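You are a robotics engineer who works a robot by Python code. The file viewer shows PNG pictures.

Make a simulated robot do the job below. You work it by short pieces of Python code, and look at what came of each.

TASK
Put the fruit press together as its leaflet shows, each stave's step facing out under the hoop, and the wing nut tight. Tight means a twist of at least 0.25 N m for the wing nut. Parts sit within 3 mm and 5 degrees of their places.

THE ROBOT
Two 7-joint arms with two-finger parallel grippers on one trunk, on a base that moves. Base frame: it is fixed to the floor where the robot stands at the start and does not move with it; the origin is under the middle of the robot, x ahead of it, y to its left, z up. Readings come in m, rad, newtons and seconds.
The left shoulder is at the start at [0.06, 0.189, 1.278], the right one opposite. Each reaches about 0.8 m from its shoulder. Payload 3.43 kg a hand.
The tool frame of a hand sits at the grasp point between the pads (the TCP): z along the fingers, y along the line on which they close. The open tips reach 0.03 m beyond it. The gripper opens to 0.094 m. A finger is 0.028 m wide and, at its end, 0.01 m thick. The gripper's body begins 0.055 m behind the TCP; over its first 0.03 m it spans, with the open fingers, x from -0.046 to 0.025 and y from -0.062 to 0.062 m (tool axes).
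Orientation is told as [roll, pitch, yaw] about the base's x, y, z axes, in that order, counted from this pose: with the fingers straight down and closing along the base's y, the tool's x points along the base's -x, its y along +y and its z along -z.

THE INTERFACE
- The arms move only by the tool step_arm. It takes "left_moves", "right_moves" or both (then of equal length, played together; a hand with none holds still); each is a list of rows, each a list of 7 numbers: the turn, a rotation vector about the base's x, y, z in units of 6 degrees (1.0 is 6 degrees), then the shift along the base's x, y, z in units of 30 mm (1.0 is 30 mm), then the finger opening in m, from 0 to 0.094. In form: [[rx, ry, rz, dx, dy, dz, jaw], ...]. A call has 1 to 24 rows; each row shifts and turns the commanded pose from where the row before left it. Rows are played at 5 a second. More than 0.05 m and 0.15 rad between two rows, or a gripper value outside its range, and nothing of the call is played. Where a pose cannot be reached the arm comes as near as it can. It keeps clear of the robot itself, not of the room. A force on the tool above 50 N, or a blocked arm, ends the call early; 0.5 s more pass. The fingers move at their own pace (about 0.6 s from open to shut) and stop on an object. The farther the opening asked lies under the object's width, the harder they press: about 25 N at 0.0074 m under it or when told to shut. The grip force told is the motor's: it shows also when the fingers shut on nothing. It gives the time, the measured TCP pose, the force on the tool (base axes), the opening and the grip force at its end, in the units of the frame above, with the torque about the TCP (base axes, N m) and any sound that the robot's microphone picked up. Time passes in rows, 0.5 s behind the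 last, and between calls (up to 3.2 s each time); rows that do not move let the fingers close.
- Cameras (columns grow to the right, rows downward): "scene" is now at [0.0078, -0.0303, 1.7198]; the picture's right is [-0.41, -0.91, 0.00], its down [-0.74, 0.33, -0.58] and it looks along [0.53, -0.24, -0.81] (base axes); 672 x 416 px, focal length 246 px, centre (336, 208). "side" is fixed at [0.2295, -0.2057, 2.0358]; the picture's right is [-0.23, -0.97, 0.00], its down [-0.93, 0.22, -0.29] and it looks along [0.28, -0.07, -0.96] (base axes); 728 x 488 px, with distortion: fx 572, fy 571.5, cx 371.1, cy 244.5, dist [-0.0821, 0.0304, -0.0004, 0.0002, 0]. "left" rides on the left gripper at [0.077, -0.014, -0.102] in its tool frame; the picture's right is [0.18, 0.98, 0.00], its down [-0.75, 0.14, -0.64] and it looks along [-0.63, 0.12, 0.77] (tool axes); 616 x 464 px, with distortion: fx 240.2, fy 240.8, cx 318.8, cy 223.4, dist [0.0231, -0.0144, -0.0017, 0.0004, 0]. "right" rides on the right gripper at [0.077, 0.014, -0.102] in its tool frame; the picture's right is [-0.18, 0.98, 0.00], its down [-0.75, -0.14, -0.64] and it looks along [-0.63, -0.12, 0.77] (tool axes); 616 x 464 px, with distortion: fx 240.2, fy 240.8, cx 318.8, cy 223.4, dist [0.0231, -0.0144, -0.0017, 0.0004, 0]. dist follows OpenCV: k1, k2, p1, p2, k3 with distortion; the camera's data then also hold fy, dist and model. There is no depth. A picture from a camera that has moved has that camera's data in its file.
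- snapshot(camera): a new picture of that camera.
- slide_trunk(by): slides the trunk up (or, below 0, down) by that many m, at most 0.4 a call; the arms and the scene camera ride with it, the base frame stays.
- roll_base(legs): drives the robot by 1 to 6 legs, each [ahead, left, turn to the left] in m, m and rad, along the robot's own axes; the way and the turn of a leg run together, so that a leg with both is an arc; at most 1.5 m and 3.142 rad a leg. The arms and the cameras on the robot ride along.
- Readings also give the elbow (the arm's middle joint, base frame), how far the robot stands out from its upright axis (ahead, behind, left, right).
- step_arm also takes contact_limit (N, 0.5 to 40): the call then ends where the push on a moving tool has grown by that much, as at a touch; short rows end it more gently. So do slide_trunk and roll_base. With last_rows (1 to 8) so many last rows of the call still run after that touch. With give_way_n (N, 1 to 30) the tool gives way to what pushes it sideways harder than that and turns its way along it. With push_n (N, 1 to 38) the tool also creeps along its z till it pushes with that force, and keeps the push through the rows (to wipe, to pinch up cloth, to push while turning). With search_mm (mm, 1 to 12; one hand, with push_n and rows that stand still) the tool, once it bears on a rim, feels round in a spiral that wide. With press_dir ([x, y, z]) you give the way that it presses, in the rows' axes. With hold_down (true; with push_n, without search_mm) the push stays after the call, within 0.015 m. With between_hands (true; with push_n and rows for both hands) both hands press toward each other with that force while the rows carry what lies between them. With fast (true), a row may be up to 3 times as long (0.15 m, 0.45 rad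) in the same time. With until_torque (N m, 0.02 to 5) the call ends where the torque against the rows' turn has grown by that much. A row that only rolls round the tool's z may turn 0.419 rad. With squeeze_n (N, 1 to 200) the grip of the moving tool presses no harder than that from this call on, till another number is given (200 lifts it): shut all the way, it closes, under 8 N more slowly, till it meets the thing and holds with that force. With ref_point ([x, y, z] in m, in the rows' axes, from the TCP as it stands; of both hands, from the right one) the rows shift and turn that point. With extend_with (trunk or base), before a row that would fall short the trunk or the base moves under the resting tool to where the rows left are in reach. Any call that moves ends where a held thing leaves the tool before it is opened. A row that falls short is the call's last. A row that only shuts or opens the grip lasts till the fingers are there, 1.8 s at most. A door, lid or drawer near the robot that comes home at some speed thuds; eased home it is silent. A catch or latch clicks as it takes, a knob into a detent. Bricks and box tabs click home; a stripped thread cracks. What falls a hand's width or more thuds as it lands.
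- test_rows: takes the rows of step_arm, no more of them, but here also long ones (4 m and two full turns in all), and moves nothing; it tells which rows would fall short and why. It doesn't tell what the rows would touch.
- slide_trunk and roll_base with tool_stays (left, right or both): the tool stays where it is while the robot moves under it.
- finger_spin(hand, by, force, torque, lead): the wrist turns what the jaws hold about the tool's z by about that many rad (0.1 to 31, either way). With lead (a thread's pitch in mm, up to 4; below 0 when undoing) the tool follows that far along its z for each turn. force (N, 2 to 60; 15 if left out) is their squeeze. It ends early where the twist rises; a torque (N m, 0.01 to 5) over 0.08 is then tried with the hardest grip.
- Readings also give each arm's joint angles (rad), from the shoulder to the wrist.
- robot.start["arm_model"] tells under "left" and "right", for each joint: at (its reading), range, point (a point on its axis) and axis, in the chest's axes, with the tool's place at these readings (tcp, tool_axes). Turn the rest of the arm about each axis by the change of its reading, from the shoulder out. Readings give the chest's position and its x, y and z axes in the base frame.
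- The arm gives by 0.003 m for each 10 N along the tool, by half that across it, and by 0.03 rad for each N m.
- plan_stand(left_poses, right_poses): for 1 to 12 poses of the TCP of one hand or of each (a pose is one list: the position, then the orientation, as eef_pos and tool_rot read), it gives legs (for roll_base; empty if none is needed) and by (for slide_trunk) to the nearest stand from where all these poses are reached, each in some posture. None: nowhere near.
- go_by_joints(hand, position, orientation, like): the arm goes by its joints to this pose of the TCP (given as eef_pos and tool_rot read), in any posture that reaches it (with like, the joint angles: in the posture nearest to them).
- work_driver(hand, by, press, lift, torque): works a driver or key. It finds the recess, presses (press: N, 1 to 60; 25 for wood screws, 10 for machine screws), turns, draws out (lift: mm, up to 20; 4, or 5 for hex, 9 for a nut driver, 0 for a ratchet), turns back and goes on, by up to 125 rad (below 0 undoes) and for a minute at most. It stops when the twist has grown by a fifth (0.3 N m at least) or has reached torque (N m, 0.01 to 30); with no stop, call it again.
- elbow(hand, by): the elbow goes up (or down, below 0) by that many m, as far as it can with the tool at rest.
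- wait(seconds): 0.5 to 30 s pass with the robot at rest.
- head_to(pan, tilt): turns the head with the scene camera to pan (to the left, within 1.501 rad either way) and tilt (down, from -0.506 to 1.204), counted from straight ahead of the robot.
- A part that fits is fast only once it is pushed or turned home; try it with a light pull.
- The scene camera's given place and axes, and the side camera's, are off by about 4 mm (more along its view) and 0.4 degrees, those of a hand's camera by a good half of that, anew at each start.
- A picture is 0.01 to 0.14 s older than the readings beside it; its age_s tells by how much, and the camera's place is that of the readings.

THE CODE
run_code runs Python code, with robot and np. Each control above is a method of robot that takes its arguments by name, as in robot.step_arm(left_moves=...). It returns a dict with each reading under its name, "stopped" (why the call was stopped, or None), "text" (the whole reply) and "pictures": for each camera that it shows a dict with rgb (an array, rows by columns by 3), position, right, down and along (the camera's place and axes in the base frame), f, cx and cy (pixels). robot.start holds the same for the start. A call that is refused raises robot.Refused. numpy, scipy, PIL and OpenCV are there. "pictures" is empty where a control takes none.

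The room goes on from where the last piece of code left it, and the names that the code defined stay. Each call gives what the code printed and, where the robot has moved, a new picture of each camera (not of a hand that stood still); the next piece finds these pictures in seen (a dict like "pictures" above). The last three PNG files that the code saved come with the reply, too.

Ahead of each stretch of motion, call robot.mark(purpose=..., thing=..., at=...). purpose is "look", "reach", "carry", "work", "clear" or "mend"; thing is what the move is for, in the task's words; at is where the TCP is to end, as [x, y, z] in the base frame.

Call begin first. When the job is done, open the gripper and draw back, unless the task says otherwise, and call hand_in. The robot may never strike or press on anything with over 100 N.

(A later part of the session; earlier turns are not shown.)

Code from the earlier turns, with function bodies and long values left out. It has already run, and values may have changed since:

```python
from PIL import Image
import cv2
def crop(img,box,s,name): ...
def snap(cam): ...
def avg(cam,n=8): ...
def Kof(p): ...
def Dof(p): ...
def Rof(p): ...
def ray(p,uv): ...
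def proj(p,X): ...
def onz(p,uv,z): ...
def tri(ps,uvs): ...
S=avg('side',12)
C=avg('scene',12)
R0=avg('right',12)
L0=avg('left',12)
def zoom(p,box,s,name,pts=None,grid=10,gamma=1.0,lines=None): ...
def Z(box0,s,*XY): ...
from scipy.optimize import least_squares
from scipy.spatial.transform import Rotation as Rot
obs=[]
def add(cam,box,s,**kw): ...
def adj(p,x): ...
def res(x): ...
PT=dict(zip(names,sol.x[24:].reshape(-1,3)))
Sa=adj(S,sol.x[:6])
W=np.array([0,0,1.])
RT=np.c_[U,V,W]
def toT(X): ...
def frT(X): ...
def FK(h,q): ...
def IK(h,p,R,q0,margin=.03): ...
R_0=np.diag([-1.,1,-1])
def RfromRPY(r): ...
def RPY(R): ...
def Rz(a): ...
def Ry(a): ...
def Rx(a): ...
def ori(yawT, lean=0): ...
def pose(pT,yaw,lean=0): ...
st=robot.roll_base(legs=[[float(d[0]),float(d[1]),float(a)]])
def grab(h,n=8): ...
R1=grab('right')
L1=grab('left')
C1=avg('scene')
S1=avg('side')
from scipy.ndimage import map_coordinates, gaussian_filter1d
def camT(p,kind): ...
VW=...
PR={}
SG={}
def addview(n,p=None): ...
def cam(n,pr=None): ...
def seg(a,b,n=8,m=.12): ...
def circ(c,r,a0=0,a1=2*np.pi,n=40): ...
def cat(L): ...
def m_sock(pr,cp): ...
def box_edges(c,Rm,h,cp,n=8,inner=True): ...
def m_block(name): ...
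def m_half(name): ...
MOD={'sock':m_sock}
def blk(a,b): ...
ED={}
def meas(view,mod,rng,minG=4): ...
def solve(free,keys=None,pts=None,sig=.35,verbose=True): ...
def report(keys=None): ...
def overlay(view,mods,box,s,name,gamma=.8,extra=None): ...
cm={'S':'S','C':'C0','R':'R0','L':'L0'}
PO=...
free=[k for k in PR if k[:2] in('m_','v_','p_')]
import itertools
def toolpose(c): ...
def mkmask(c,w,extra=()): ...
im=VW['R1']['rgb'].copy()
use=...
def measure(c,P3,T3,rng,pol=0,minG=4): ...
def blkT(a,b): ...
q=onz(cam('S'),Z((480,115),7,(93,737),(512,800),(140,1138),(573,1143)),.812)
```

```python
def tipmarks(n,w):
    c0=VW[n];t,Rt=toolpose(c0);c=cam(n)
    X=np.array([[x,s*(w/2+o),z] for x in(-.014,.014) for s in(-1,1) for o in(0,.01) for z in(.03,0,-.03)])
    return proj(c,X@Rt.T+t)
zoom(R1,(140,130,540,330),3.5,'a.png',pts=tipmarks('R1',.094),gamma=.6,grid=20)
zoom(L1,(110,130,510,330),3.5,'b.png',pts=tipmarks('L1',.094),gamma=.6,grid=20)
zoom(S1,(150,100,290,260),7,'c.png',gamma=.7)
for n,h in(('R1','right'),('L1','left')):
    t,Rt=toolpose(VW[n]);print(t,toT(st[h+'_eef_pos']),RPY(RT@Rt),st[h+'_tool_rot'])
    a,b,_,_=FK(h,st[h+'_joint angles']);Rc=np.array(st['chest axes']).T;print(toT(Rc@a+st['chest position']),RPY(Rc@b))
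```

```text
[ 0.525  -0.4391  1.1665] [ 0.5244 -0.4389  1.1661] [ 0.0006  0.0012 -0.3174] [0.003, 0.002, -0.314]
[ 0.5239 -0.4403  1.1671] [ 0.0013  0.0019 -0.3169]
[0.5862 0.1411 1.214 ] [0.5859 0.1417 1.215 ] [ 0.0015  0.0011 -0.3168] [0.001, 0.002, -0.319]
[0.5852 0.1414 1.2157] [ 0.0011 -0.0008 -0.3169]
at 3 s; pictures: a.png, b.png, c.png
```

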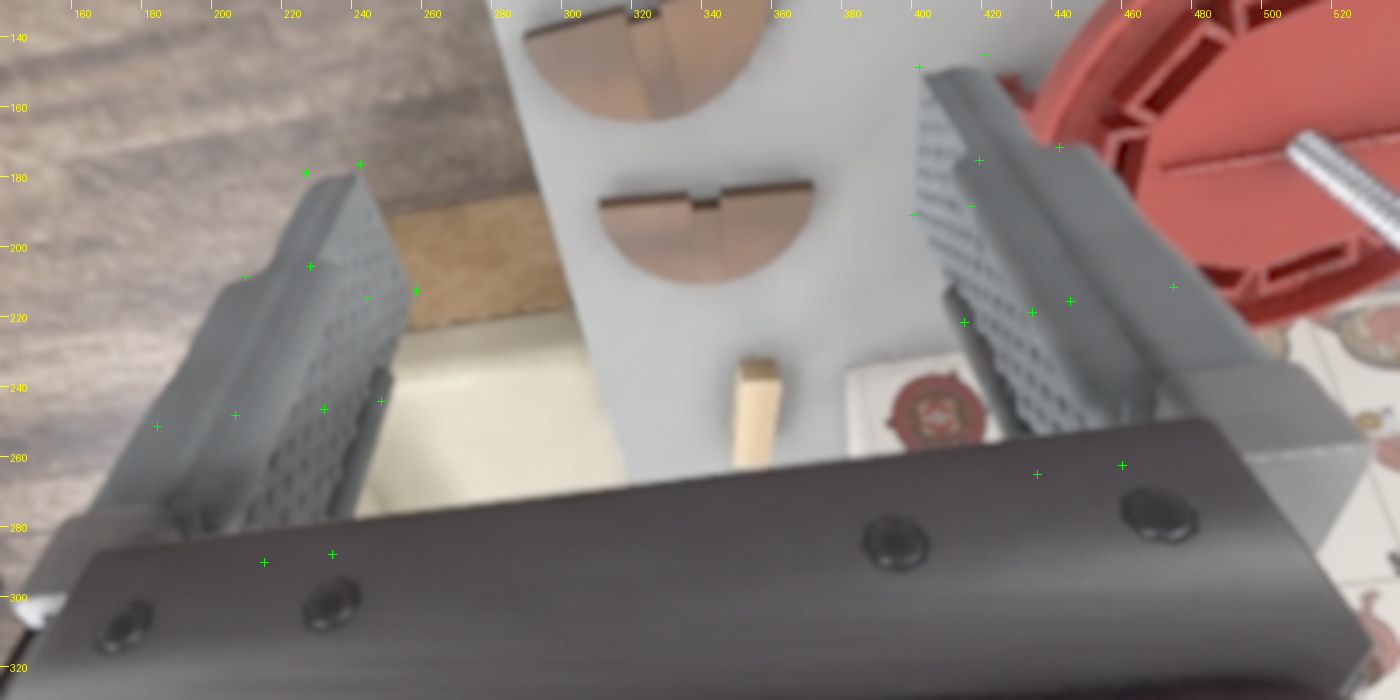

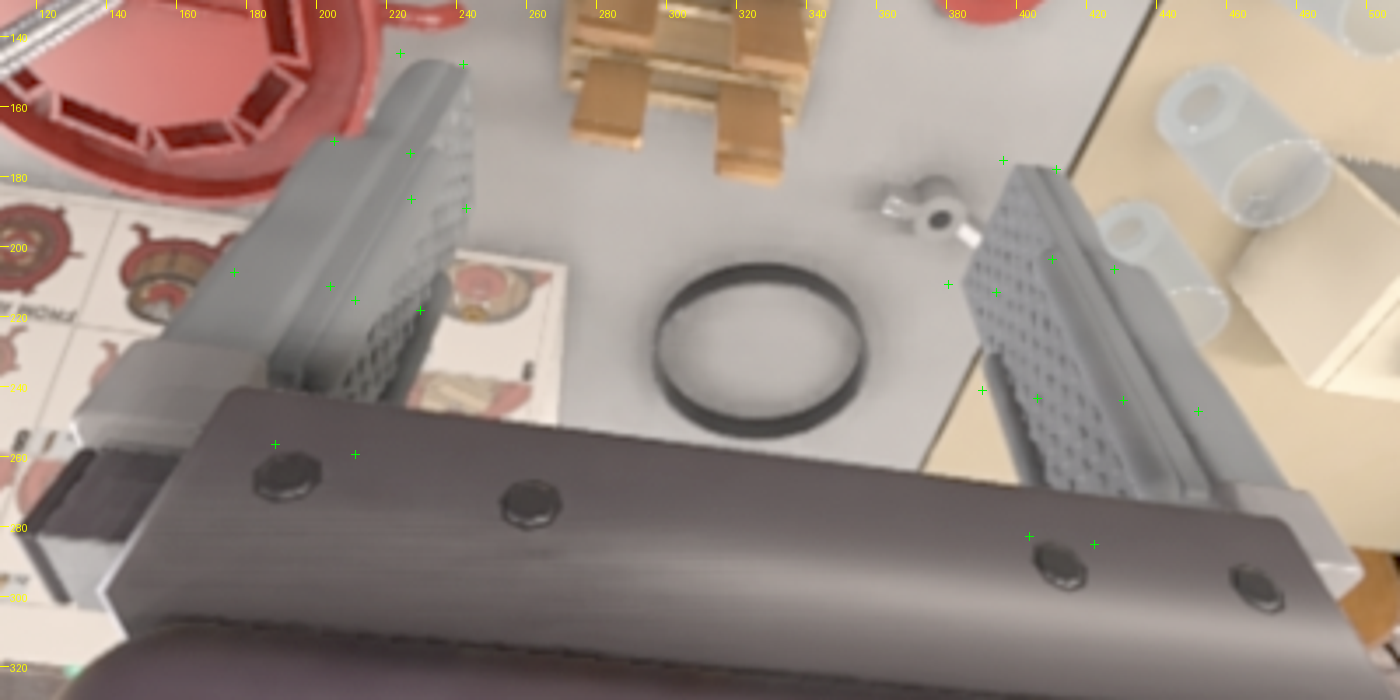

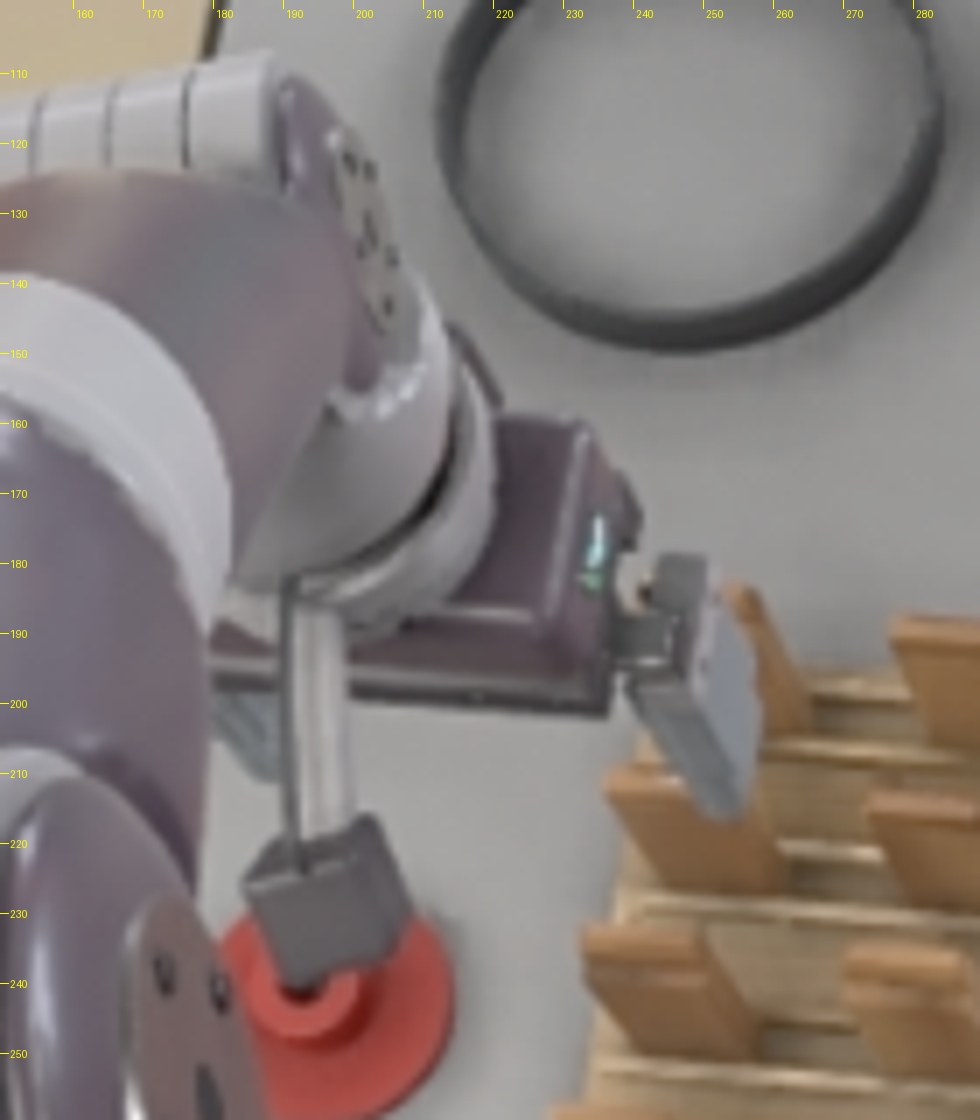

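```python
from scipy.spatial.transform import Slerp
def oT(yaw,lean=0,roll=0): return Rz(np.radians(yaw))@Rx(np.radians(roll))@Ry(-np.radians(lean))@R_0   # table frame
CUR={};JAW={'left':.094,'right':.094};LAST={}
def upd(r):
    global st
    st=r
    for h in('left','right'):
        p=toT(r[h+'_eef_pos']);Rm=RT.T@RfromRPY(r[h+'_tool_rot'])
        pic=r['pictures'].get(h) or snap(h)
        t,Rt=toolpose(camT(pic,h))
        CUR[h]=((p+t)/2,Rt);LAST[h]=(p,Rm,t,Rt)
upd(st)
def boxpts(b,d=.006):
    g=[np.linspace(a,c,max(2,int(abs(c-a)/d)+1)) for a,c in b];X=np.array(np.meshgrid(*g,indexing='ij')).reshape(3,-1).T
    lo=np.array([min(x) for x in b]);hi=np.array([max(x) for x in b]);return X[np.any(np.isclose(X,lo)|np.isclose(X,hi),1)]
def handpts(h,w):
    s=1 if h=='right' else -1
    D={'fing':np.concatenate([boxpts(((-.014,.014),(k*w/2,k*(w/2+.01)),(.005,.03)),.003) for k in(-1,1)]+[boxpts(((-.015,.015),(k*w/2,k*(w/2+.018)),(-.055,.005)),.004) for k in(-1,1)])}
    D['body']=BODY;D['cam']=CAMB+[0,.014*s,0];return D
BODY=np.concatenate([boxpts(((-.046,.025),(-.064,.064),(-.085,-.055))),boxpts(((-.05,.04),(-.064,.064),(-.135,-.085))),boxpts(((-.05,.05),(-.05,.05),(-.25,-.135)),.01)])
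CAMB=boxpts(((.06,.115),(-.025,.025),(-.145,-.085)),.01)
def sd_cyl(X,c,r,z0,z1):
    a=np.hypot(X[:,0]-c[0],X[:,1]-c[1])-r;b=np.maximum(z0-X[:,2],X[:,2]-z1)
    return np.minimum(np.maximum(a,b),0)+np.hypot(np.maximum(a,0),np.maximum(b,0))
def sd_box(X,c,Rm,hh):
    q=np.abs((X-c)@Rm)-hh;return np.linalg.norm(np.maximum(q,0),axis=1)+np.minimum(q.max(1),0)
OB={'table':lambda X:X[:,2]-PR['zt'][0],'screw':lambda X:sd_cyl(X,PR['press'],.008,.8,1.044),'tray':lambda X:sd_cyl(X,PR['press'],.122,.8,PR['press'][2]),
 'leaf':lambda X:sd_box(X,np.array([.976,-.136,.927]),Ry(np.radians(31)),np.array([.004,.215,.152])),'rack':lambda X:sd_box(X,np.array([.615,.14,.85]),np.eye(3),np.array([.125,.065,.055]))}
def clear(h,poses,held=None,obs=None,thr=.02):
    out={}
    for i,(p,Rm,w) in enumerate(poses):
        D=handpts(h,w)
        if held is not None:D['held']=held
        for k,X in D.items():
            Y=X@Rm.T+p
            for o,f in (obs or OB).items():
                d=f(Y).min()
                if d<out.get((k,o),(9,))[0]:out[k,o]=(round(float(d),4),i)
    return {k:v for k,v in out.items() if v[0]<thr}
def plan(h,wps,v=.045,w=.14,ease=True,start=None):
    # wps: (pos,R,jaw[,blend]); rounded corners
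    p0,R0_=start or CUR[h];Ps=[p0];Rs=[R0_];Js=[JAW[h]];Bs=[0]
    for x in wps:
        Ps.append(np.array(x[0],float));Rs.append(Rs[-1] if x[1] is None else x[1]);Js.append(Js[-1] if x[2] is None else x[2]);Bs.append(x[3] if len(x)>3 else .02)
    Ps=np.array(Ps);n=len(Ps)-1;sl=Slerp(np.arange(n+1),Rot.from_matrix(np.array(Rs)))
    t=np.linspace(0,n,200*n+1);P_=np.c_[tuple(np.interp(t,np.arange(n+1),Ps[:,k]) for k in range(3))];Ls=np.linalg.norm(np.diff(Ps,axis=0),axis=1)+1e-9
    for i in range(1,n):
        a=min(.5,Bs[i]/Ls[i-1]);b=min(.5,Bs[i]/Ls[i])
        if a*b<=0:continue
        A=Ps[i]+a*(Ps[i-1]-Ps[i]);B=Ps[i]+b*(Ps[i+1]-Ps[i]);m=(t>=i-a)&(t<=i+b)
        s=np.where(t[m]<i,.5*(t[m]-i+a)/a,.5+.5*(t[m]-i)/b)[:,None];P_[m]=(1-s)**2*A+2*s*(1-s)*Ps[i]+s*s*B
    Q=sl(t);J=np.interp(t,np.arange(n+1),Js)
    c=np.maximum(np.linalg.norm(np.diff(P_,axis=0),axis=1)/v,(Q[1:]*Q[:-1].inv()).magnitude()/w)+1e-9;c=np.r_[0,np.cumsum(c)];Tt=c[-1]
    if ease and Tt>2:
        N=int(np.ceil(Tt+1.4));wt=np.ones(N);wt[0]=.6;wt[-1]=.3;wt[-2]=.7
    else: N=max(1,int(np.ceil(Tt)));wt=np.ones(N)
    cs=np.cumsum(wt)/wt.sum()*Tt;tt=np.clip(np.interp(cs,c,t),0,n)
    return [(np.array([np.interp(x,t,P_[:,k]) for k in range(3)]),sl(x).as_matrix(),float(np.interp(x,t,J))) for x in tt]
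def rows(h,poses,start=None):
    p,Rm=start or CUR[h];out=[]
    for q,Rq,j in poses:
        out.append([float(x) for x in np.r_[frT(Rot.from_matrix(Rq@Rm.T).as_rotvec())/np.radians(6),frT(q-p)/.03,np.clip(j,0,.094)]]);p,Rm=q,Rq
    return out
def ypr(Rm): 
    e=Rot.from_matrix(Rm@R_0.T).as_euler('yxz',degrees=True);return np.array([e[2],-e[0],e[1]]).round(2)
def show(h):
    print(h,'t',st['t'],'p',CUR[h][0],'yaw/lean/roll',ypr(CUR[h][1]),'F',toT(st[h+'_contact_force']).round(1),'M',toT(st[h+'_wrist_torque']).round(2),'w',st[h+'_gripper_width'],'g',st[h+'_grasp_force'],'q',np.round(st[h+'_joint angles'],2))
    if st['stopped']:print('STOPPED',st['stopped'])
    ks=tuple(k+':' for k in st.keys())
    ex=[l for l in st['text'].split('\n') if not l.startswith(ks)]+[f'{k}: {v}' for k,v in st.items() if k not in robot.start and k!='stopped']
    if ex:print(ex)
def run(h,poses,**kw):
    rw=rows(h,poses);nc=int(np.ceil(len(rw)/24));k=int(np.ceil(len(rw)/nc))
    for i in range(0,len(rw),k):
        r=robot.step_arm(**{h+'_moves':rw[i:i+k]},**kw)
        if r['stopped']:break
    JAW[h]=poses[-1][2];upd(r);show(h)
    if not r['stopped']:print('  err mm',((CUR[h][0]-poses[-1][0])*1e3).round(1),'deg',np.degrees(Rot.from_matrix(CUR[h][1]@poses[-1][1].T).as_rotvec()).round(2))
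    return r
def test(h,poses):
    if len(poses)>24: poses=[poses[int(round(i))] for i in np.linspace(0,len(poses)-1,24)]
    print('test:',robot.test_rows(**{h+'_moves':rows(h,poses)})['text'])
def mark(pu,th,p): robot.mark(purpose=pu,thing=th,at=[float(x) for x in frT(p)])
def ikpath(h,poses,q=None):
    Rc=np.array(st['chest axes']).T;q=np.array(st[h+'_joint angles']) if q is None else q;out=[]
    for p,Rm,*_ in poses:
        q,e=IK(h,Rc.T@(frT(p)-st['chest position']),Rc.T@RT@Rm,q);out.append(np.r_[q,e])
    return np.array(out)
AL=28
def half_tool(c,yaw,z,low,s=.0245,al=AL,roll=0,d=.0345):
    # tool pose for a half plate with disc centre c, axis yaw (rad), underside z; lowest tip corner 'low' above it
    Rm=oT(np.degrees(yaw)+90,al,roll);tip=np.array([c[0],c[1],z+low+.0137*np.sin(np.radians(al))])+Rz(yaw)@np.array([d,-s,0])
    return tip-.03*Rm[:,2],Rm
zt=PR['zt'][0];pc=PR['press']
G2=half_tool(PR['h2'],PR['h2'][2],zt,.0045);G1=half_tool(PR['h1'],PR['h1'][2],zt,.002)
P2=half_tool(pc,np.pi,pc[2],.0045);P1=half_tool(pc[:2]+[.014,0],0,pc[2],.002)
print(ikpath('right',[G2,(G2[0]+[0,0,.15],oT(0,AL)),P2,G1,P1,([.967,-.27,1.061],oT(0,35)),([.90,-.415,.83],oT(-11,28))]).round(3))
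print(clear('right',[(*G2,.088),(*G1,.088)]),clear('right',[(*P2,.078)]),clear('right',[(*P1,.072)]))
pl=plan('right',[(G2[0]+[0,-.015,.06],G2[1],.09)]);print(len(pl),clear('right',pl));test('right',pl)
```

```text
[[ 0.715  1.449  0.086  1.338 -2.604 -0.702  0.292  0.   ]
 [ 0.7    0.575  0.622  1.943 -0.707 -0.488  0.001  0.   ]
 [-0.72   1.125  0.223  1.379  2.632 -0.817 -0.429  0.   ]
 [ 0.559  1.679 -0.052  0.912 -2.589 -0.919  0.685  0.   ]
 [-0.06   1.111  0.185  1.532 -2.058 -0.558  0.62   0.   ]
 [-0.071  1.147 -0.081  1.261 -0.187  0.208  0.236  0.   ]
 [ 0.187  1.641 -0.025  0.981 -0.008  0.055  0.007  0.   ]]
{('fing', 'table'): (0.0019, 1)} {('fing', 'screw'): (0.0049, 0), ('fing', 'tray'): (0.0044, 0), ('body', 'screw'): (0.0158, 0)} {('fing', 'screw'): (0.0044, 0), ('fing', 'tray'): (0.0019, 0), ('body', 'screw'): (0.016, 0)}
14 {}
test: every row is in reach
at 3 s; pictures: scene, side
```

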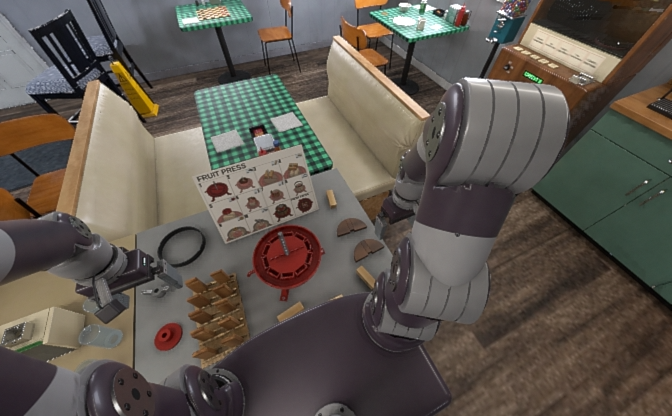

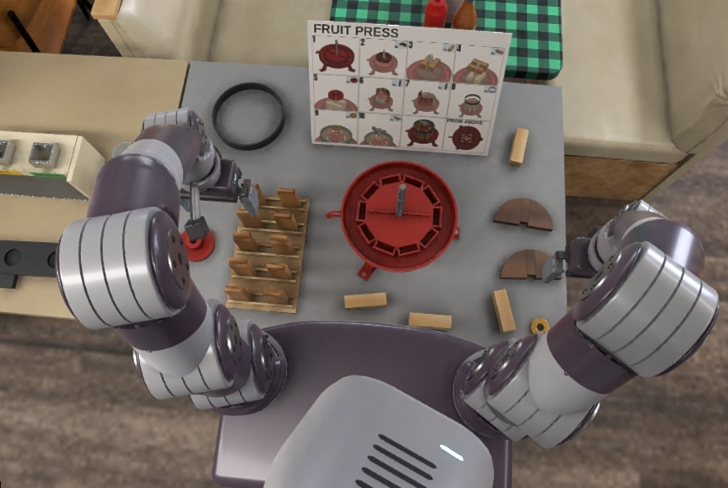

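```python
pre=(G2[0]-.06*G2[1][:,2],G2[1],.09)
seq=plan('right',[pre,(*G2,.09),(G2[0]+[0,0,.13],None,None),([.58,-.30,.99],oT(0,AL),None),(P2[0]+[-.03,.02,.04],P2[1],None),(*P2,None)])
print(len(seq));print(ikpath('right',seq)[::3].round(2));test('right',seq)
print(clear('right',seq))
```

```text
42
[[ 0.62 -0.02  0.35  2.3   0.05  0.52 -0.74  0.  ]
 [ 0.71  0.18  0.54  2.08  0.4   0.41 -1.55  0.  ]
 [ 0.76  0.41  0.69  1.75  0.57  0.48 -2.16  0.  ]
 [ 0.77  0.75  0.66  1.41  0.54  0.64 -2.52  0.  ]
 [ 0.75  1.14  0.53  1.06  0.44  0.83 -2.77  0.  ]
 [ 0.71  0.9   0.59  1.25  0.47  0.82 -2.76  0.  ]
 [ 0.71  0.63  0.74  1.5   0.78  0.65 -2.74  0.  ]
 [ 0.65  0.33  1.07  1.62  1.36  0.5  -2.88  0.  ]
 [ 0.47 -0.1   1.49  1.66  2.03  0.44 -2.97  0.  ]
 [ 0.13 -0.28  1.58  1.79  2.79  0.42 -2.97  0.01]
 [-0.12 -0.28  1.6   1.62  2.83  0.14 -2.41  0.06]
 [-0.7   0.09  1.37  1.45  1.87 -0.51 -0.47  0.  ]
 [-0.78  0.43  1.08  1.25  2.41 -0.71 -0.55  0.  ]
 [-0.78  0.73  0.86  0.99  2.72 -0.96 -0.48  0.  ]]
test: right hand would fall short: row 16, 17, 18, 19, 20, 21, 22, 23, 24 (row 16: joint 2, 7 at its end (1 is at the shoulder); short by 0.018 m and 0.14 rad; another posture of the arm reaches the last pose; with extend_with the robot looks for a place from which the rows are in reach)
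{('fing', 'table'): (0.0181, 13), ('fing', 'screw'): (0.008, 41), ('fing', 'tray'): (0.0044, 41), ('body', 'screw'): (0.0137, 36)}
at 3 s; pictures: scene, side
```

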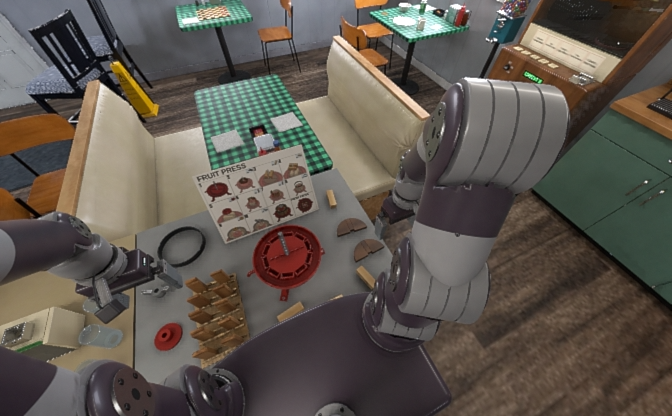

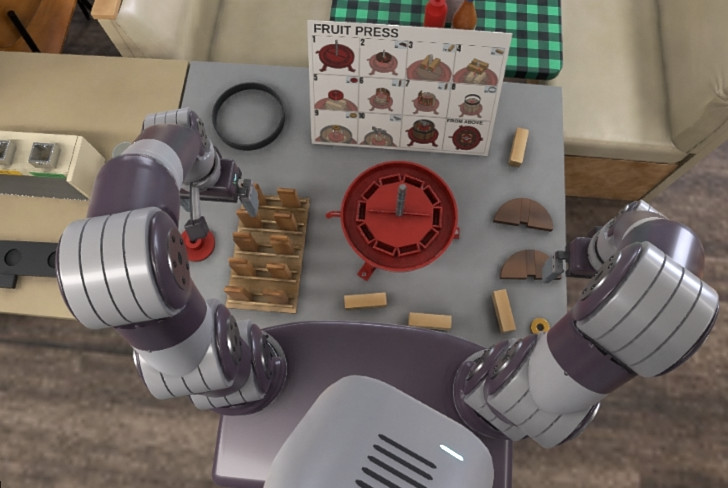

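```python
seq=plan('right',[pre,(*G2,.09),(G2[0]+[0,0,.10],None,None),([.60,-.30,1.0],oT(0,0),None),(P2[0]+[-.04,.02,.05],P2[1],None),(*P2,None)])
print(len(seq));print(ikpath('right',seq)[::3].round(2));test('right',seq)
print(clear('right',seq))
```

```text
42
[[ 0.62 -0.02  0.35  2.3   0.05  0.51 -0.75  0.  ]
 [ 0.71  0.18  0.55  2.07  0.41  0.41 -1.56  0.  ]
 [ 0.76  0.42  0.69  1.74  0.57  0.49 -2.17  0.  ]
 [ 0.77  0.76  0.66  1.39  0.53  0.65 -2.53  0.  ]
 [ 0.75  1.16  0.54  1.05  0.45  0.83 -2.77  0.  ]
 [ 0.71  0.89  0.61  1.28  0.5   0.78 -2.74  0.  ]
 [ 0.62  0.66  0.73  1.53  0.72  0.52 -2.49  0.  ]
 [ 0.46  0.47  0.82  1.72  1.03  0.3  -2.26  0.  ]
 [ 0.23  0.38  0.79  1.9   1.31  0.13 -1.92  0.  ]
 [-0.03  0.57  0.4   2.17  1.6  -0.   -1.56  0.  ]
 [-0.32  0.4   0.71  1.96  1.87 -0.14 -1.15  0.  ]
 [-0.57  0.5   0.65  1.84  2.21 -0.34 -0.86  0.  ]
 [-0.73  0.67  0.54  1.64  2.52 -0.6  -0.63  0.  ]
 [-0.78  0.92  0.42  1.36  2.68 -0.86 -0.42  0.  ]]
test: every row is in reach
{('fing', 'screw'): (0.008, 41), ('fing', 'tray'): (0.0044, 41), ('body', 'screw'): (0.0062, 35)}
at 3 s; pictures: scene, side
```

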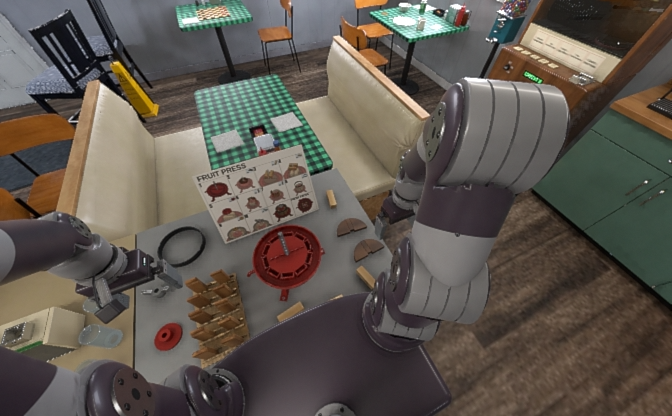

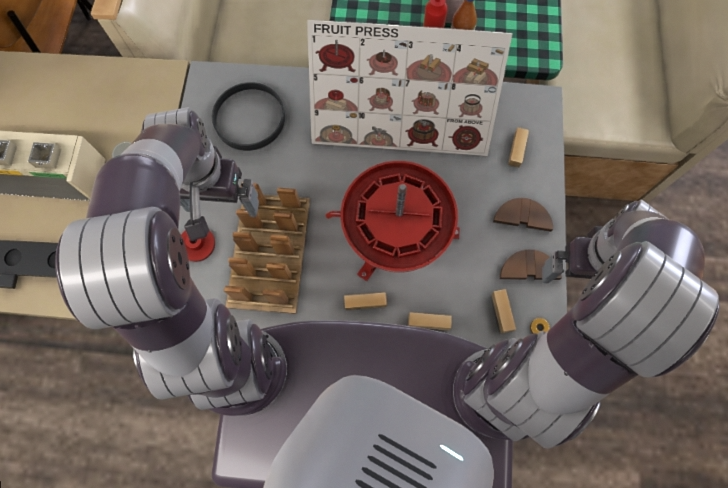

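```python
pl=plan('right',[pre])
mark('reach','half plate',G2[0])
run('right',pl)
def view(h,name,n=6,extra=()):
    p=grab(h,n);addview(name,camT(p,h));mkmask(VW[name],st[h+'_gripper_width'],extra);return VW[name]
view('right','R2')
print(LAST['right'][0],LAST['right'][2],ypr(LAST['right'][1]))
overlay('R2',list(MOD),(0,0,616,330),2.2,'a.png')
```

```text
right t 6.5 p [ 0.6404 -0.5152  0.8877] yaw/lean/roll [93.73 27.97  0.02] F [-0.4  0.6 -0.4] M [-0.   -0.03  0.01] w 0.091 g 0.0 q [ 0.77  1.12  0.53  1.07  0.43  0.85 -2.76]
["right joints allow a turn about the tool's z of: [5.76, -0.175]"]
  err mm [-1.9 -0.3 -0.2] deg [-0.03  0.02 -0.24]
[ 0.6408 -0.5153  0.8875] [ 0.64   -0.5151  0.8878] [93.81 27.9   0.  ]
at 7 s; pictures: scene, right, side, a.png
```

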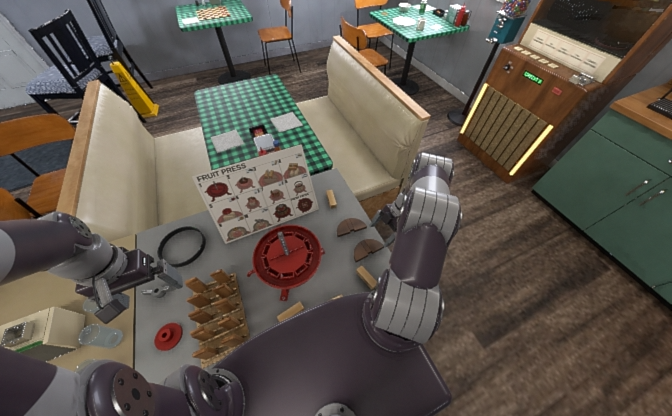

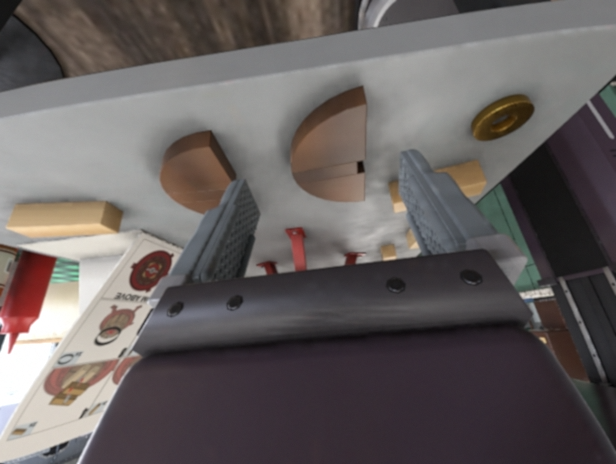

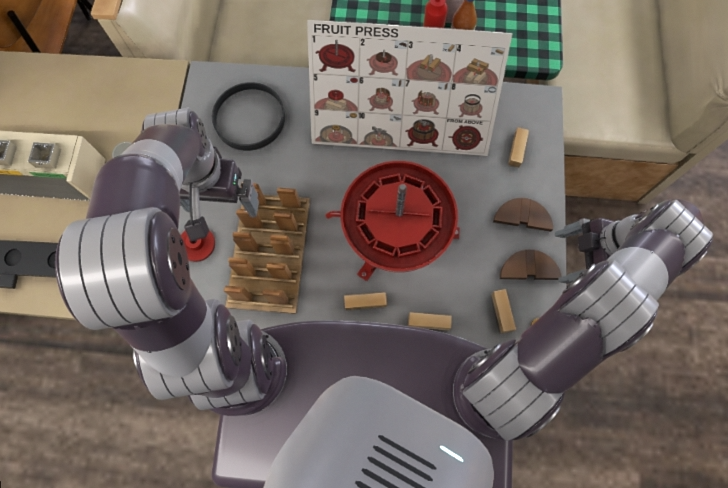

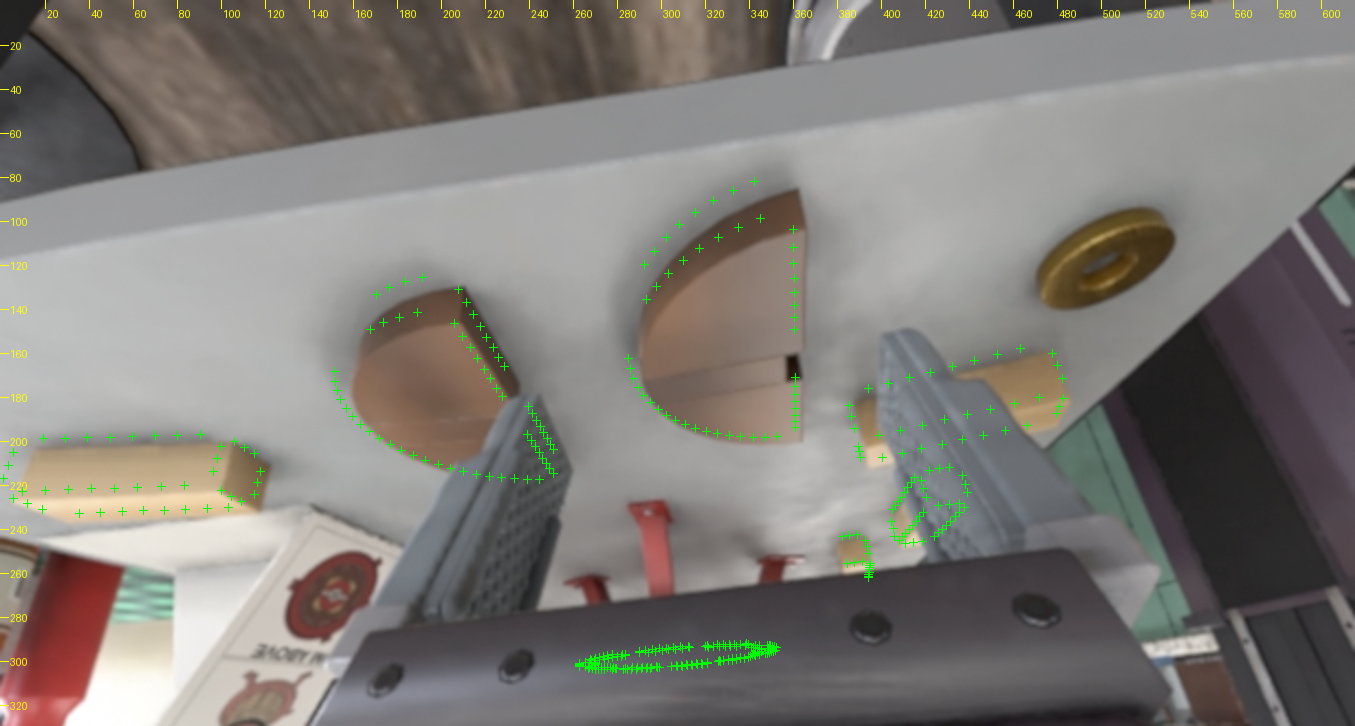

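```python
def panel(items,name,s=10,r=18,gamma=.55):
    ims=[]
    for p,(u,v) in items:
        zoom(p,(u-r,v-r,u+r,v+r),s,'t.png',gamma=gamma,grid=5);ims.append(Image.open('t.png').copy())
    w=ims[0].width;im=Image.new('RGB',(w*4,w*((len(ims)+3)//4)))
    for i,x in enumerate(ims):im.paste(x,(w*(i%4),w*(i//4)))
    im.save(name);import os;os.remove('t.png')
panel([(VW['R2'],x) for x in[(175,309),(235,302),(395,285),(471,277),(242,180),(258,213),(403,151),(402,190)]]+[(VW['R0'],x) for x in[(242,180),(258,213),(403,151),(402,190)]],'a.png')
panel([(VW['L1'],x) for x in[(191,266),(261,273),(412,291),(469,297),(244,150),(245,190),(401,177),(385,212)]]+[(VW['L0'],x) for x in[(244,150),(245,190),(401,177),(385,212)]],'b.png')
```

```text
at 7 s; pictures: a.png, b.png
```

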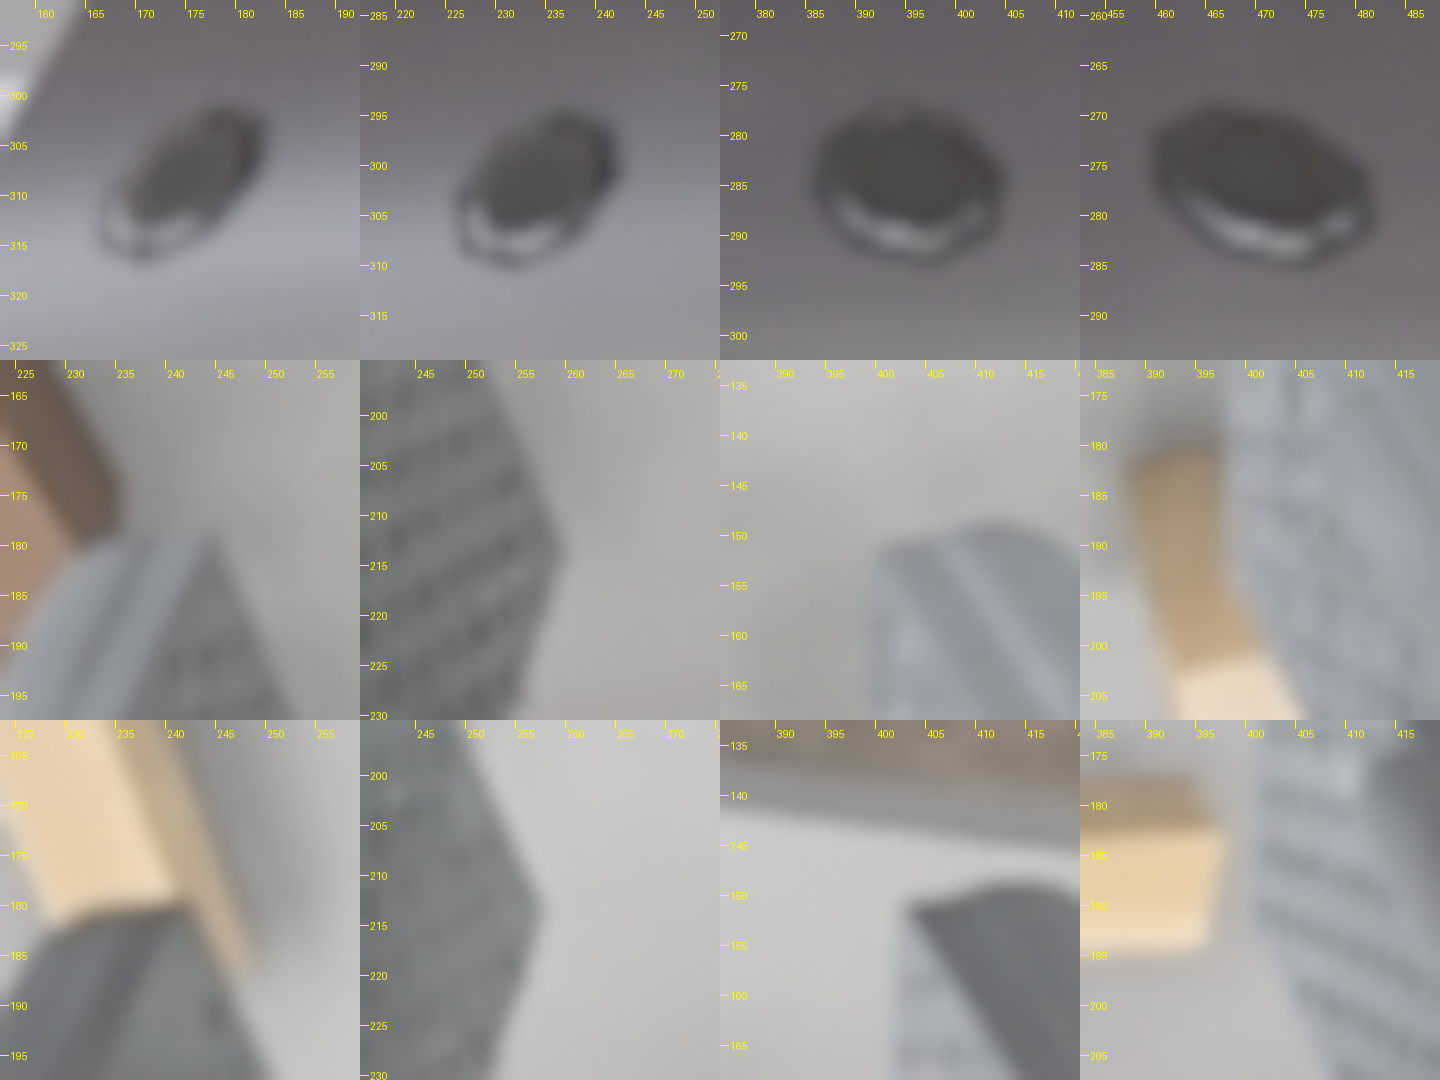

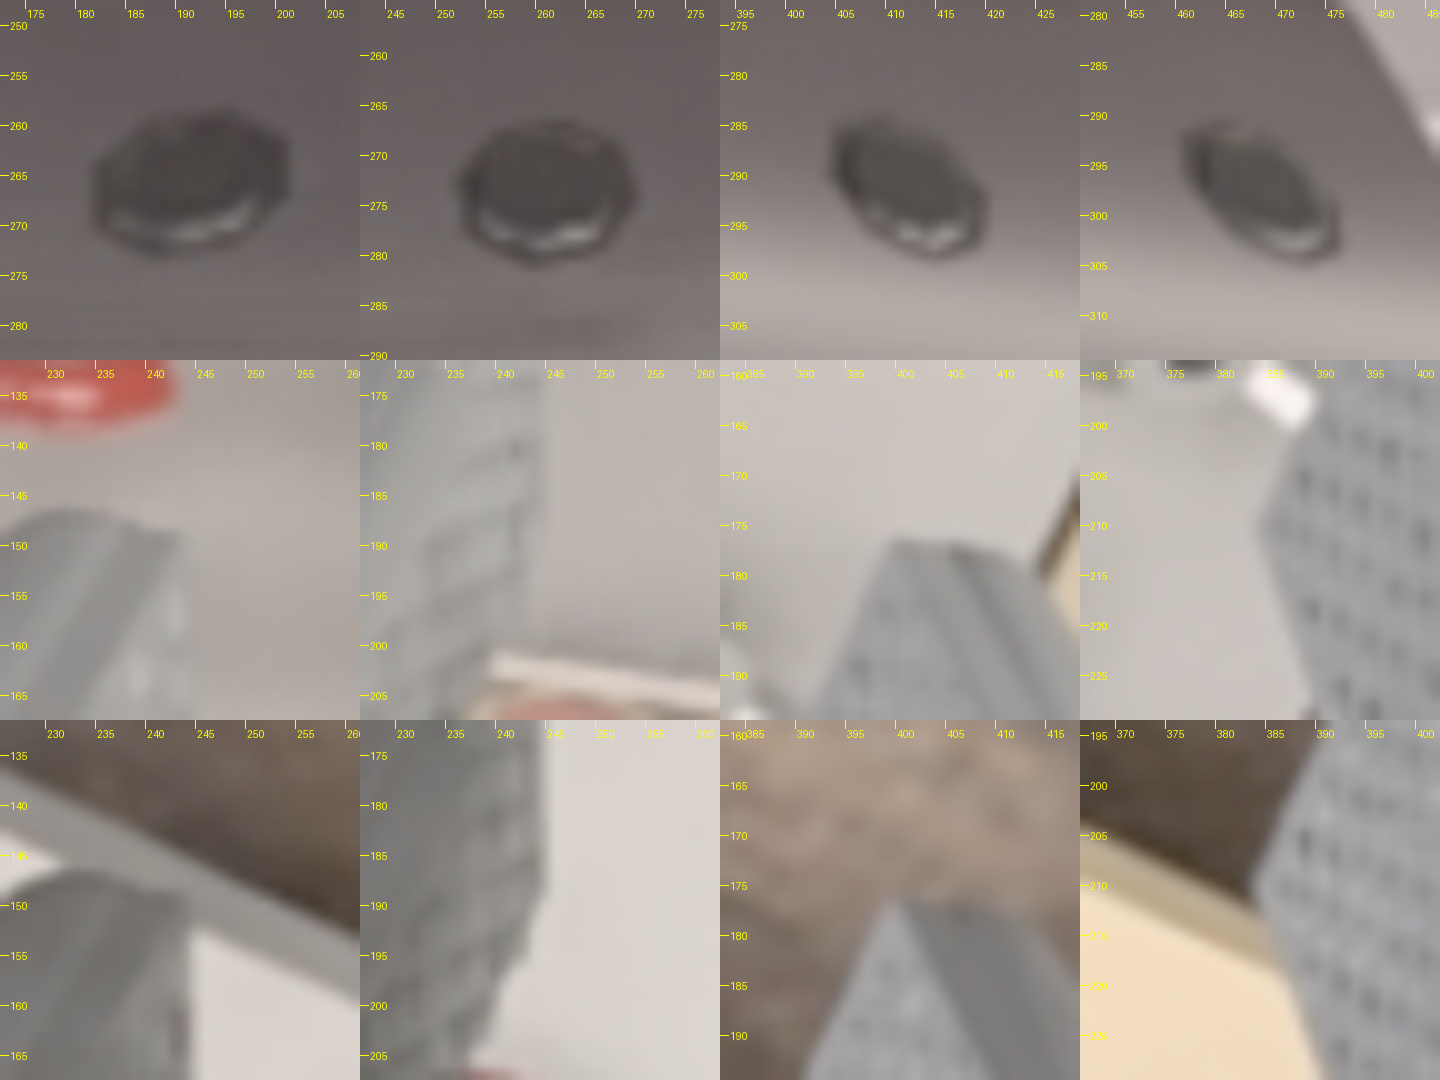

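```python
PR['grip']=np.array([.0135,.047,.03,.024,.024,.046,-.058]);SG['grip']=(PR['grip'].copy(),np.array([.001,.0007,.001,.01,.01,.01,.01]))
GO={'right':np.array([(174.8,308.8),(234.2,302.3),(395.3,284.9),(470.9,276.9),(242.5,179.6),(258,213.3),(402.7,151),(400.9,191)]),
    'left':np.array([(191.5,265.8),(261,273.6),(412.3,291.2),(468.6,297.7),(244,148.8),(245.5,188.5),(399.5,176.3),(383.7,210.3)])}
def toolcam(h,pr=None):
    pr=pr or PR;p=VW['R1' if h=='right' else 'L1'];t,Rt=toolpose(p);x=pr['m_'+h];Rm=Rof(p)@Rt
    q={k:p[k] for k in('f','fy','cx','cy','dist')};q['position']=Rt.T@(p['position']-t)+x[:3]@Rm
    q['right'],q['down'],q['along']=Rot.from_rotvec(x[3:]).as_matrix().T@Rm;return q
def gripres(pr):
    xh,yh,zt_,xb,y1,y2,zb=pr['grip']
    X=np.array([[xb,-y2,zb],[xb,-y1,zb],[xb,y1,zb],[xb,y2,zb],[xh,-yh,zt_],[-xh,-yh,zt_],[xh,yh,zt_],[-xh,yh,zt_]])
    return np.concatenate([(proj(toolcam(h,pr),X)-GO[h]).ravel()/.5 for h in GO])
def solve(free,keys=None,pts=None,sig=.35,verbose=True,usegrip=None):
    keys=list(ED) if keys is None else keys; pts=PO if pts is None else pts
    if usegrip is None: usegrip='m_left' in free or 'm_right' in free
    sz=np.cumsum([0]+[len(PR[k]) for k in free])
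    def un(x):
        pr=dict(PR);pr.update({k:x[sz[i]:sz[i+1]] for i,k in enumerate(free)});return pr
    class Rec(dict):
        def __init__(s,d):super().__init__(d);s.used=set()
        def __getitem__(s,k):s.used.add(k);return super().__getitem__(k)
    def b_edge(v,m):
        ii,uv,n=ED[v,m]
        def g(pr):
            c=cam(v,pr);e=np.sum((proj(c,MOD[m](pr,c['position'])[0][ii])-uv)*n,1)/sig
            return np.sign(e)*np.sqrt(2*np.log1p(e*e/2))*min(1,np.sqrt(25/len(ii)))
        return g
    def b_pt(v,m,uv):
        def g(pr):
            X=m(pr) if callable(m) else pr[m][:3]
            e=(proj(cam(v,pr),X)[0]-uv)/.5;return np.sign(e)*np.sqrt(2*np.log1p(e*e/2))
        return g
    B=[b_edge(v,m) for v,m in keys if len(ED[v,m][0])]+[b_pt(*x) for x in pts]+[(lambda pr,k=k:(pr[k]-SG[k][0])/SG[k][1]) for k in free if k in SG]+([gripres] if usegrip else [])
    dep=[];B2=[]
    for g in B:
        r_=Rec(PR);g(r_);d=[j for i,k in enumerate(free) if k in r_.used for j in range(sz[i],sz[i+1])]
        if d:dep.append(d);B2.append(g)
    def f(x):pr=un(x);return np.concatenate([g(pr) for g in B2])
    def J(x):
        out=[]
        for g,d in zip(B2,dep):
            r0=g(un(x));M=np.zeros((len(r0),len(x)))
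            for j in d:y=x.copy();y[j]+=1e-6;M[:,j]=(g(un(y))-r0)/1e-6
            out.append(M)
        return np.vstack(out)
    x0=np.concatenate([PR[k] for k in free])
    s=least_squares(f,x0,jac=J,x_scale=.001,max_nfev=15,ftol=1e-4)
    PR.update({k:v.copy() for k,v in un(s.x).items()})
    sd=np.sqrt(np.abs(np.diag(np.linalg.pinv(s.jac.T@s.jac))))
    if verbose:
        for i,k in enumerate(free):
            if k[:2] not in('v_','p_') and (verbose is True or k in verbose):print(k,PR[k],'+-',sd[sz[i]:sz[i+1]])
import time;t0=time.time()
solve(list(PR),verbose=False)
for rng in(5,2):
    for m in('h1','h2','bD'):meas('R2',m,rng,3)
    solve(list(PR),verbose=rng==2)
print(time.time()-t0,gripres(PR).round(1)*.5);report()
overlay('R2',list(MOD),(0,0,616,330),2.2,'a.png')
```

```text
m_side [-0.0018  0.0007  0.0004  0.0008 -0.002   0.0003] +- [0.0023 0.0023 0.0015 0.002  0.002  0.0011]
m_scene [ 0.001   0.0007 -0.0025 -0.0005  0.0074  0.0026] +- [0.0026 0.0027 0.0016 0.0026 0.0025 0.002 ]
m_left [-0.0014  0.0008 -0.0031 -0.0017 -0.0007 -0.0008] +- [0.0002 0.0005 0.0007 0.0013 0.0008 0.0008]
m_right [-0.0021 -0.0011  0.0006 -0.0005 -0.0029  0.0009] +- [0.0002 0.0005 0.0007 0.001  0.0009 0.0008]
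press [ 0.6983 -0.1474  0.8983 -0.004   0.072   0.0852  0.0185] +- [0.0004 0.0004 0.0007 0.0019 0.0001 0.0001 0.0001]
zt [0.8008] +- [0.0007]
bdim [0.0896 0.0278 0.0265] +- [0.0002 0.0001 0.0002]
hdim [0.0678 0.0026 0.0153 0.009  0.009 ] +- [0.0002 0.0002 0.0002 0.001  0.001 ]
bA [ 0.5219 -0.0892  1.7331] +- [0.0004 0.0004 0.0032]
bB [ 0.4891 -0.2304  1.5676] +- [0.0003 0.0003 0.0042]
bC [ 0.523  -0.3887  0.2601] +- [0.0004 0.0004 0.0046]
bD [ 0.9185 -0.4207 -0.1832] +- [0.0006 0.0006 0.0049]
h1 [ 0.7218 -0.4318 -0.0903] +- [0.0004 0.0005 0.0027]
h2 [ 0.5995 -0.45    0.0619] +- [0.0004 0.0004 0.0033]
grip [ 0.0135  0.0479  0.0302  0.0248  0.0214  0.039  -0.0646] +- [0.0001 0.0003 0.0008 0.0005 0.0003 0.0005 0.0008]
37.64274859428406 [-0.05  0.2   0.05  0.1   0.15  0.   -0.2   0.    0.45 -0.75  0.2  -0.05 -0.1  -0.05  0.15  0.1  -0.05 -0.2   0.   -0.05 -0.15 -0.05  0.1   0.05  0.3   0.55
 -0.55  0.2  -0.    0.15  0.4   0.05]
S sock 160 0.15 | S bA 14 0.04 | S bB 11 0.11 | S bC 28 0.07 | S bD 20 0.10 | S h1 59 0.05 | S h2 24 0.09 | C0 sock 155 0.20 | C0 bA 30 0.10 | R0 sock 42 0.19 | R0 bA 23 0.13 | R0 bB 36 0.15 | R0 bC 28 0.09 | L0 sock 80 0.12 | L0 bA 42 0.19 | R1 sock 106 0.19 | R1 bA 31 0.11 | R1 bB 20 0.14 | R1 bC 11 0.04 | R1 bD 12 0.21 | R1 h1 62 0.13 | R1 h2 60 0.12 | L1 sock 145 0.18 | L1 bA 3 0.07 | L1 bD 41 0.19 | L1 h1 40 0.08 | C1 sock 160 0.15 | C1 bD 20 0.11 | C1 h1 60 0.09 | R2 h1 31 0.10 | R2 h2 48 0.20 | R2 bD 38 0.42 |
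at 7 s; pictures: a.png
```

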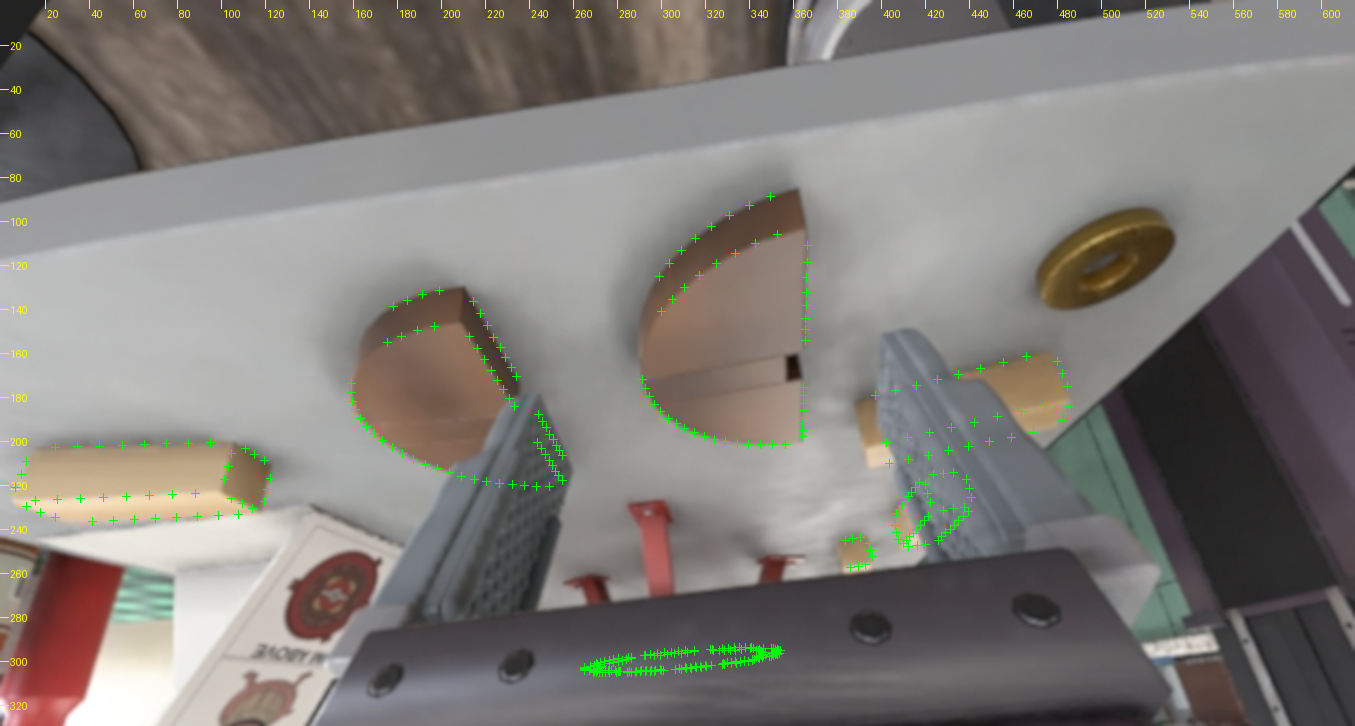

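```python
zt=PR['zt'][0];pc=PR['press']
G2=half_tool(PR['h2'],PR['h2'][2],zt,.0045,d=.0348)
pl=plan('right',[(*G2,.082)],v=.025)
pl+=[(*G2,.055)]
mark('reach','half plate',G2[0])
run('right',pl,contact_limit=None) if False else run('right',pl)
view('right','R3')
overlay('R3',['h2'],(150,60,500,300),4,'a.png')
```

```text
right t 8.2 p [ 0.6364 -0.4863  0.8389] yaw/lean/roll [93.99 28.08 -0.02] F [ 0.1 -0.1  0.5] M [-0.    0.01 -0.02] w 0.0552 g 0.1 q [ 0.72  1.22  0.56  1.01  0.5   0.77 -2.8 ]
["right joints allow a turn about the tool's z of: [5.76, -0.175]"]
  err mm [-0.2  0.   0.6] deg [ 0.08 -0.02  0.44]
at 8 s; pictures: scene, right, side, a.png
```

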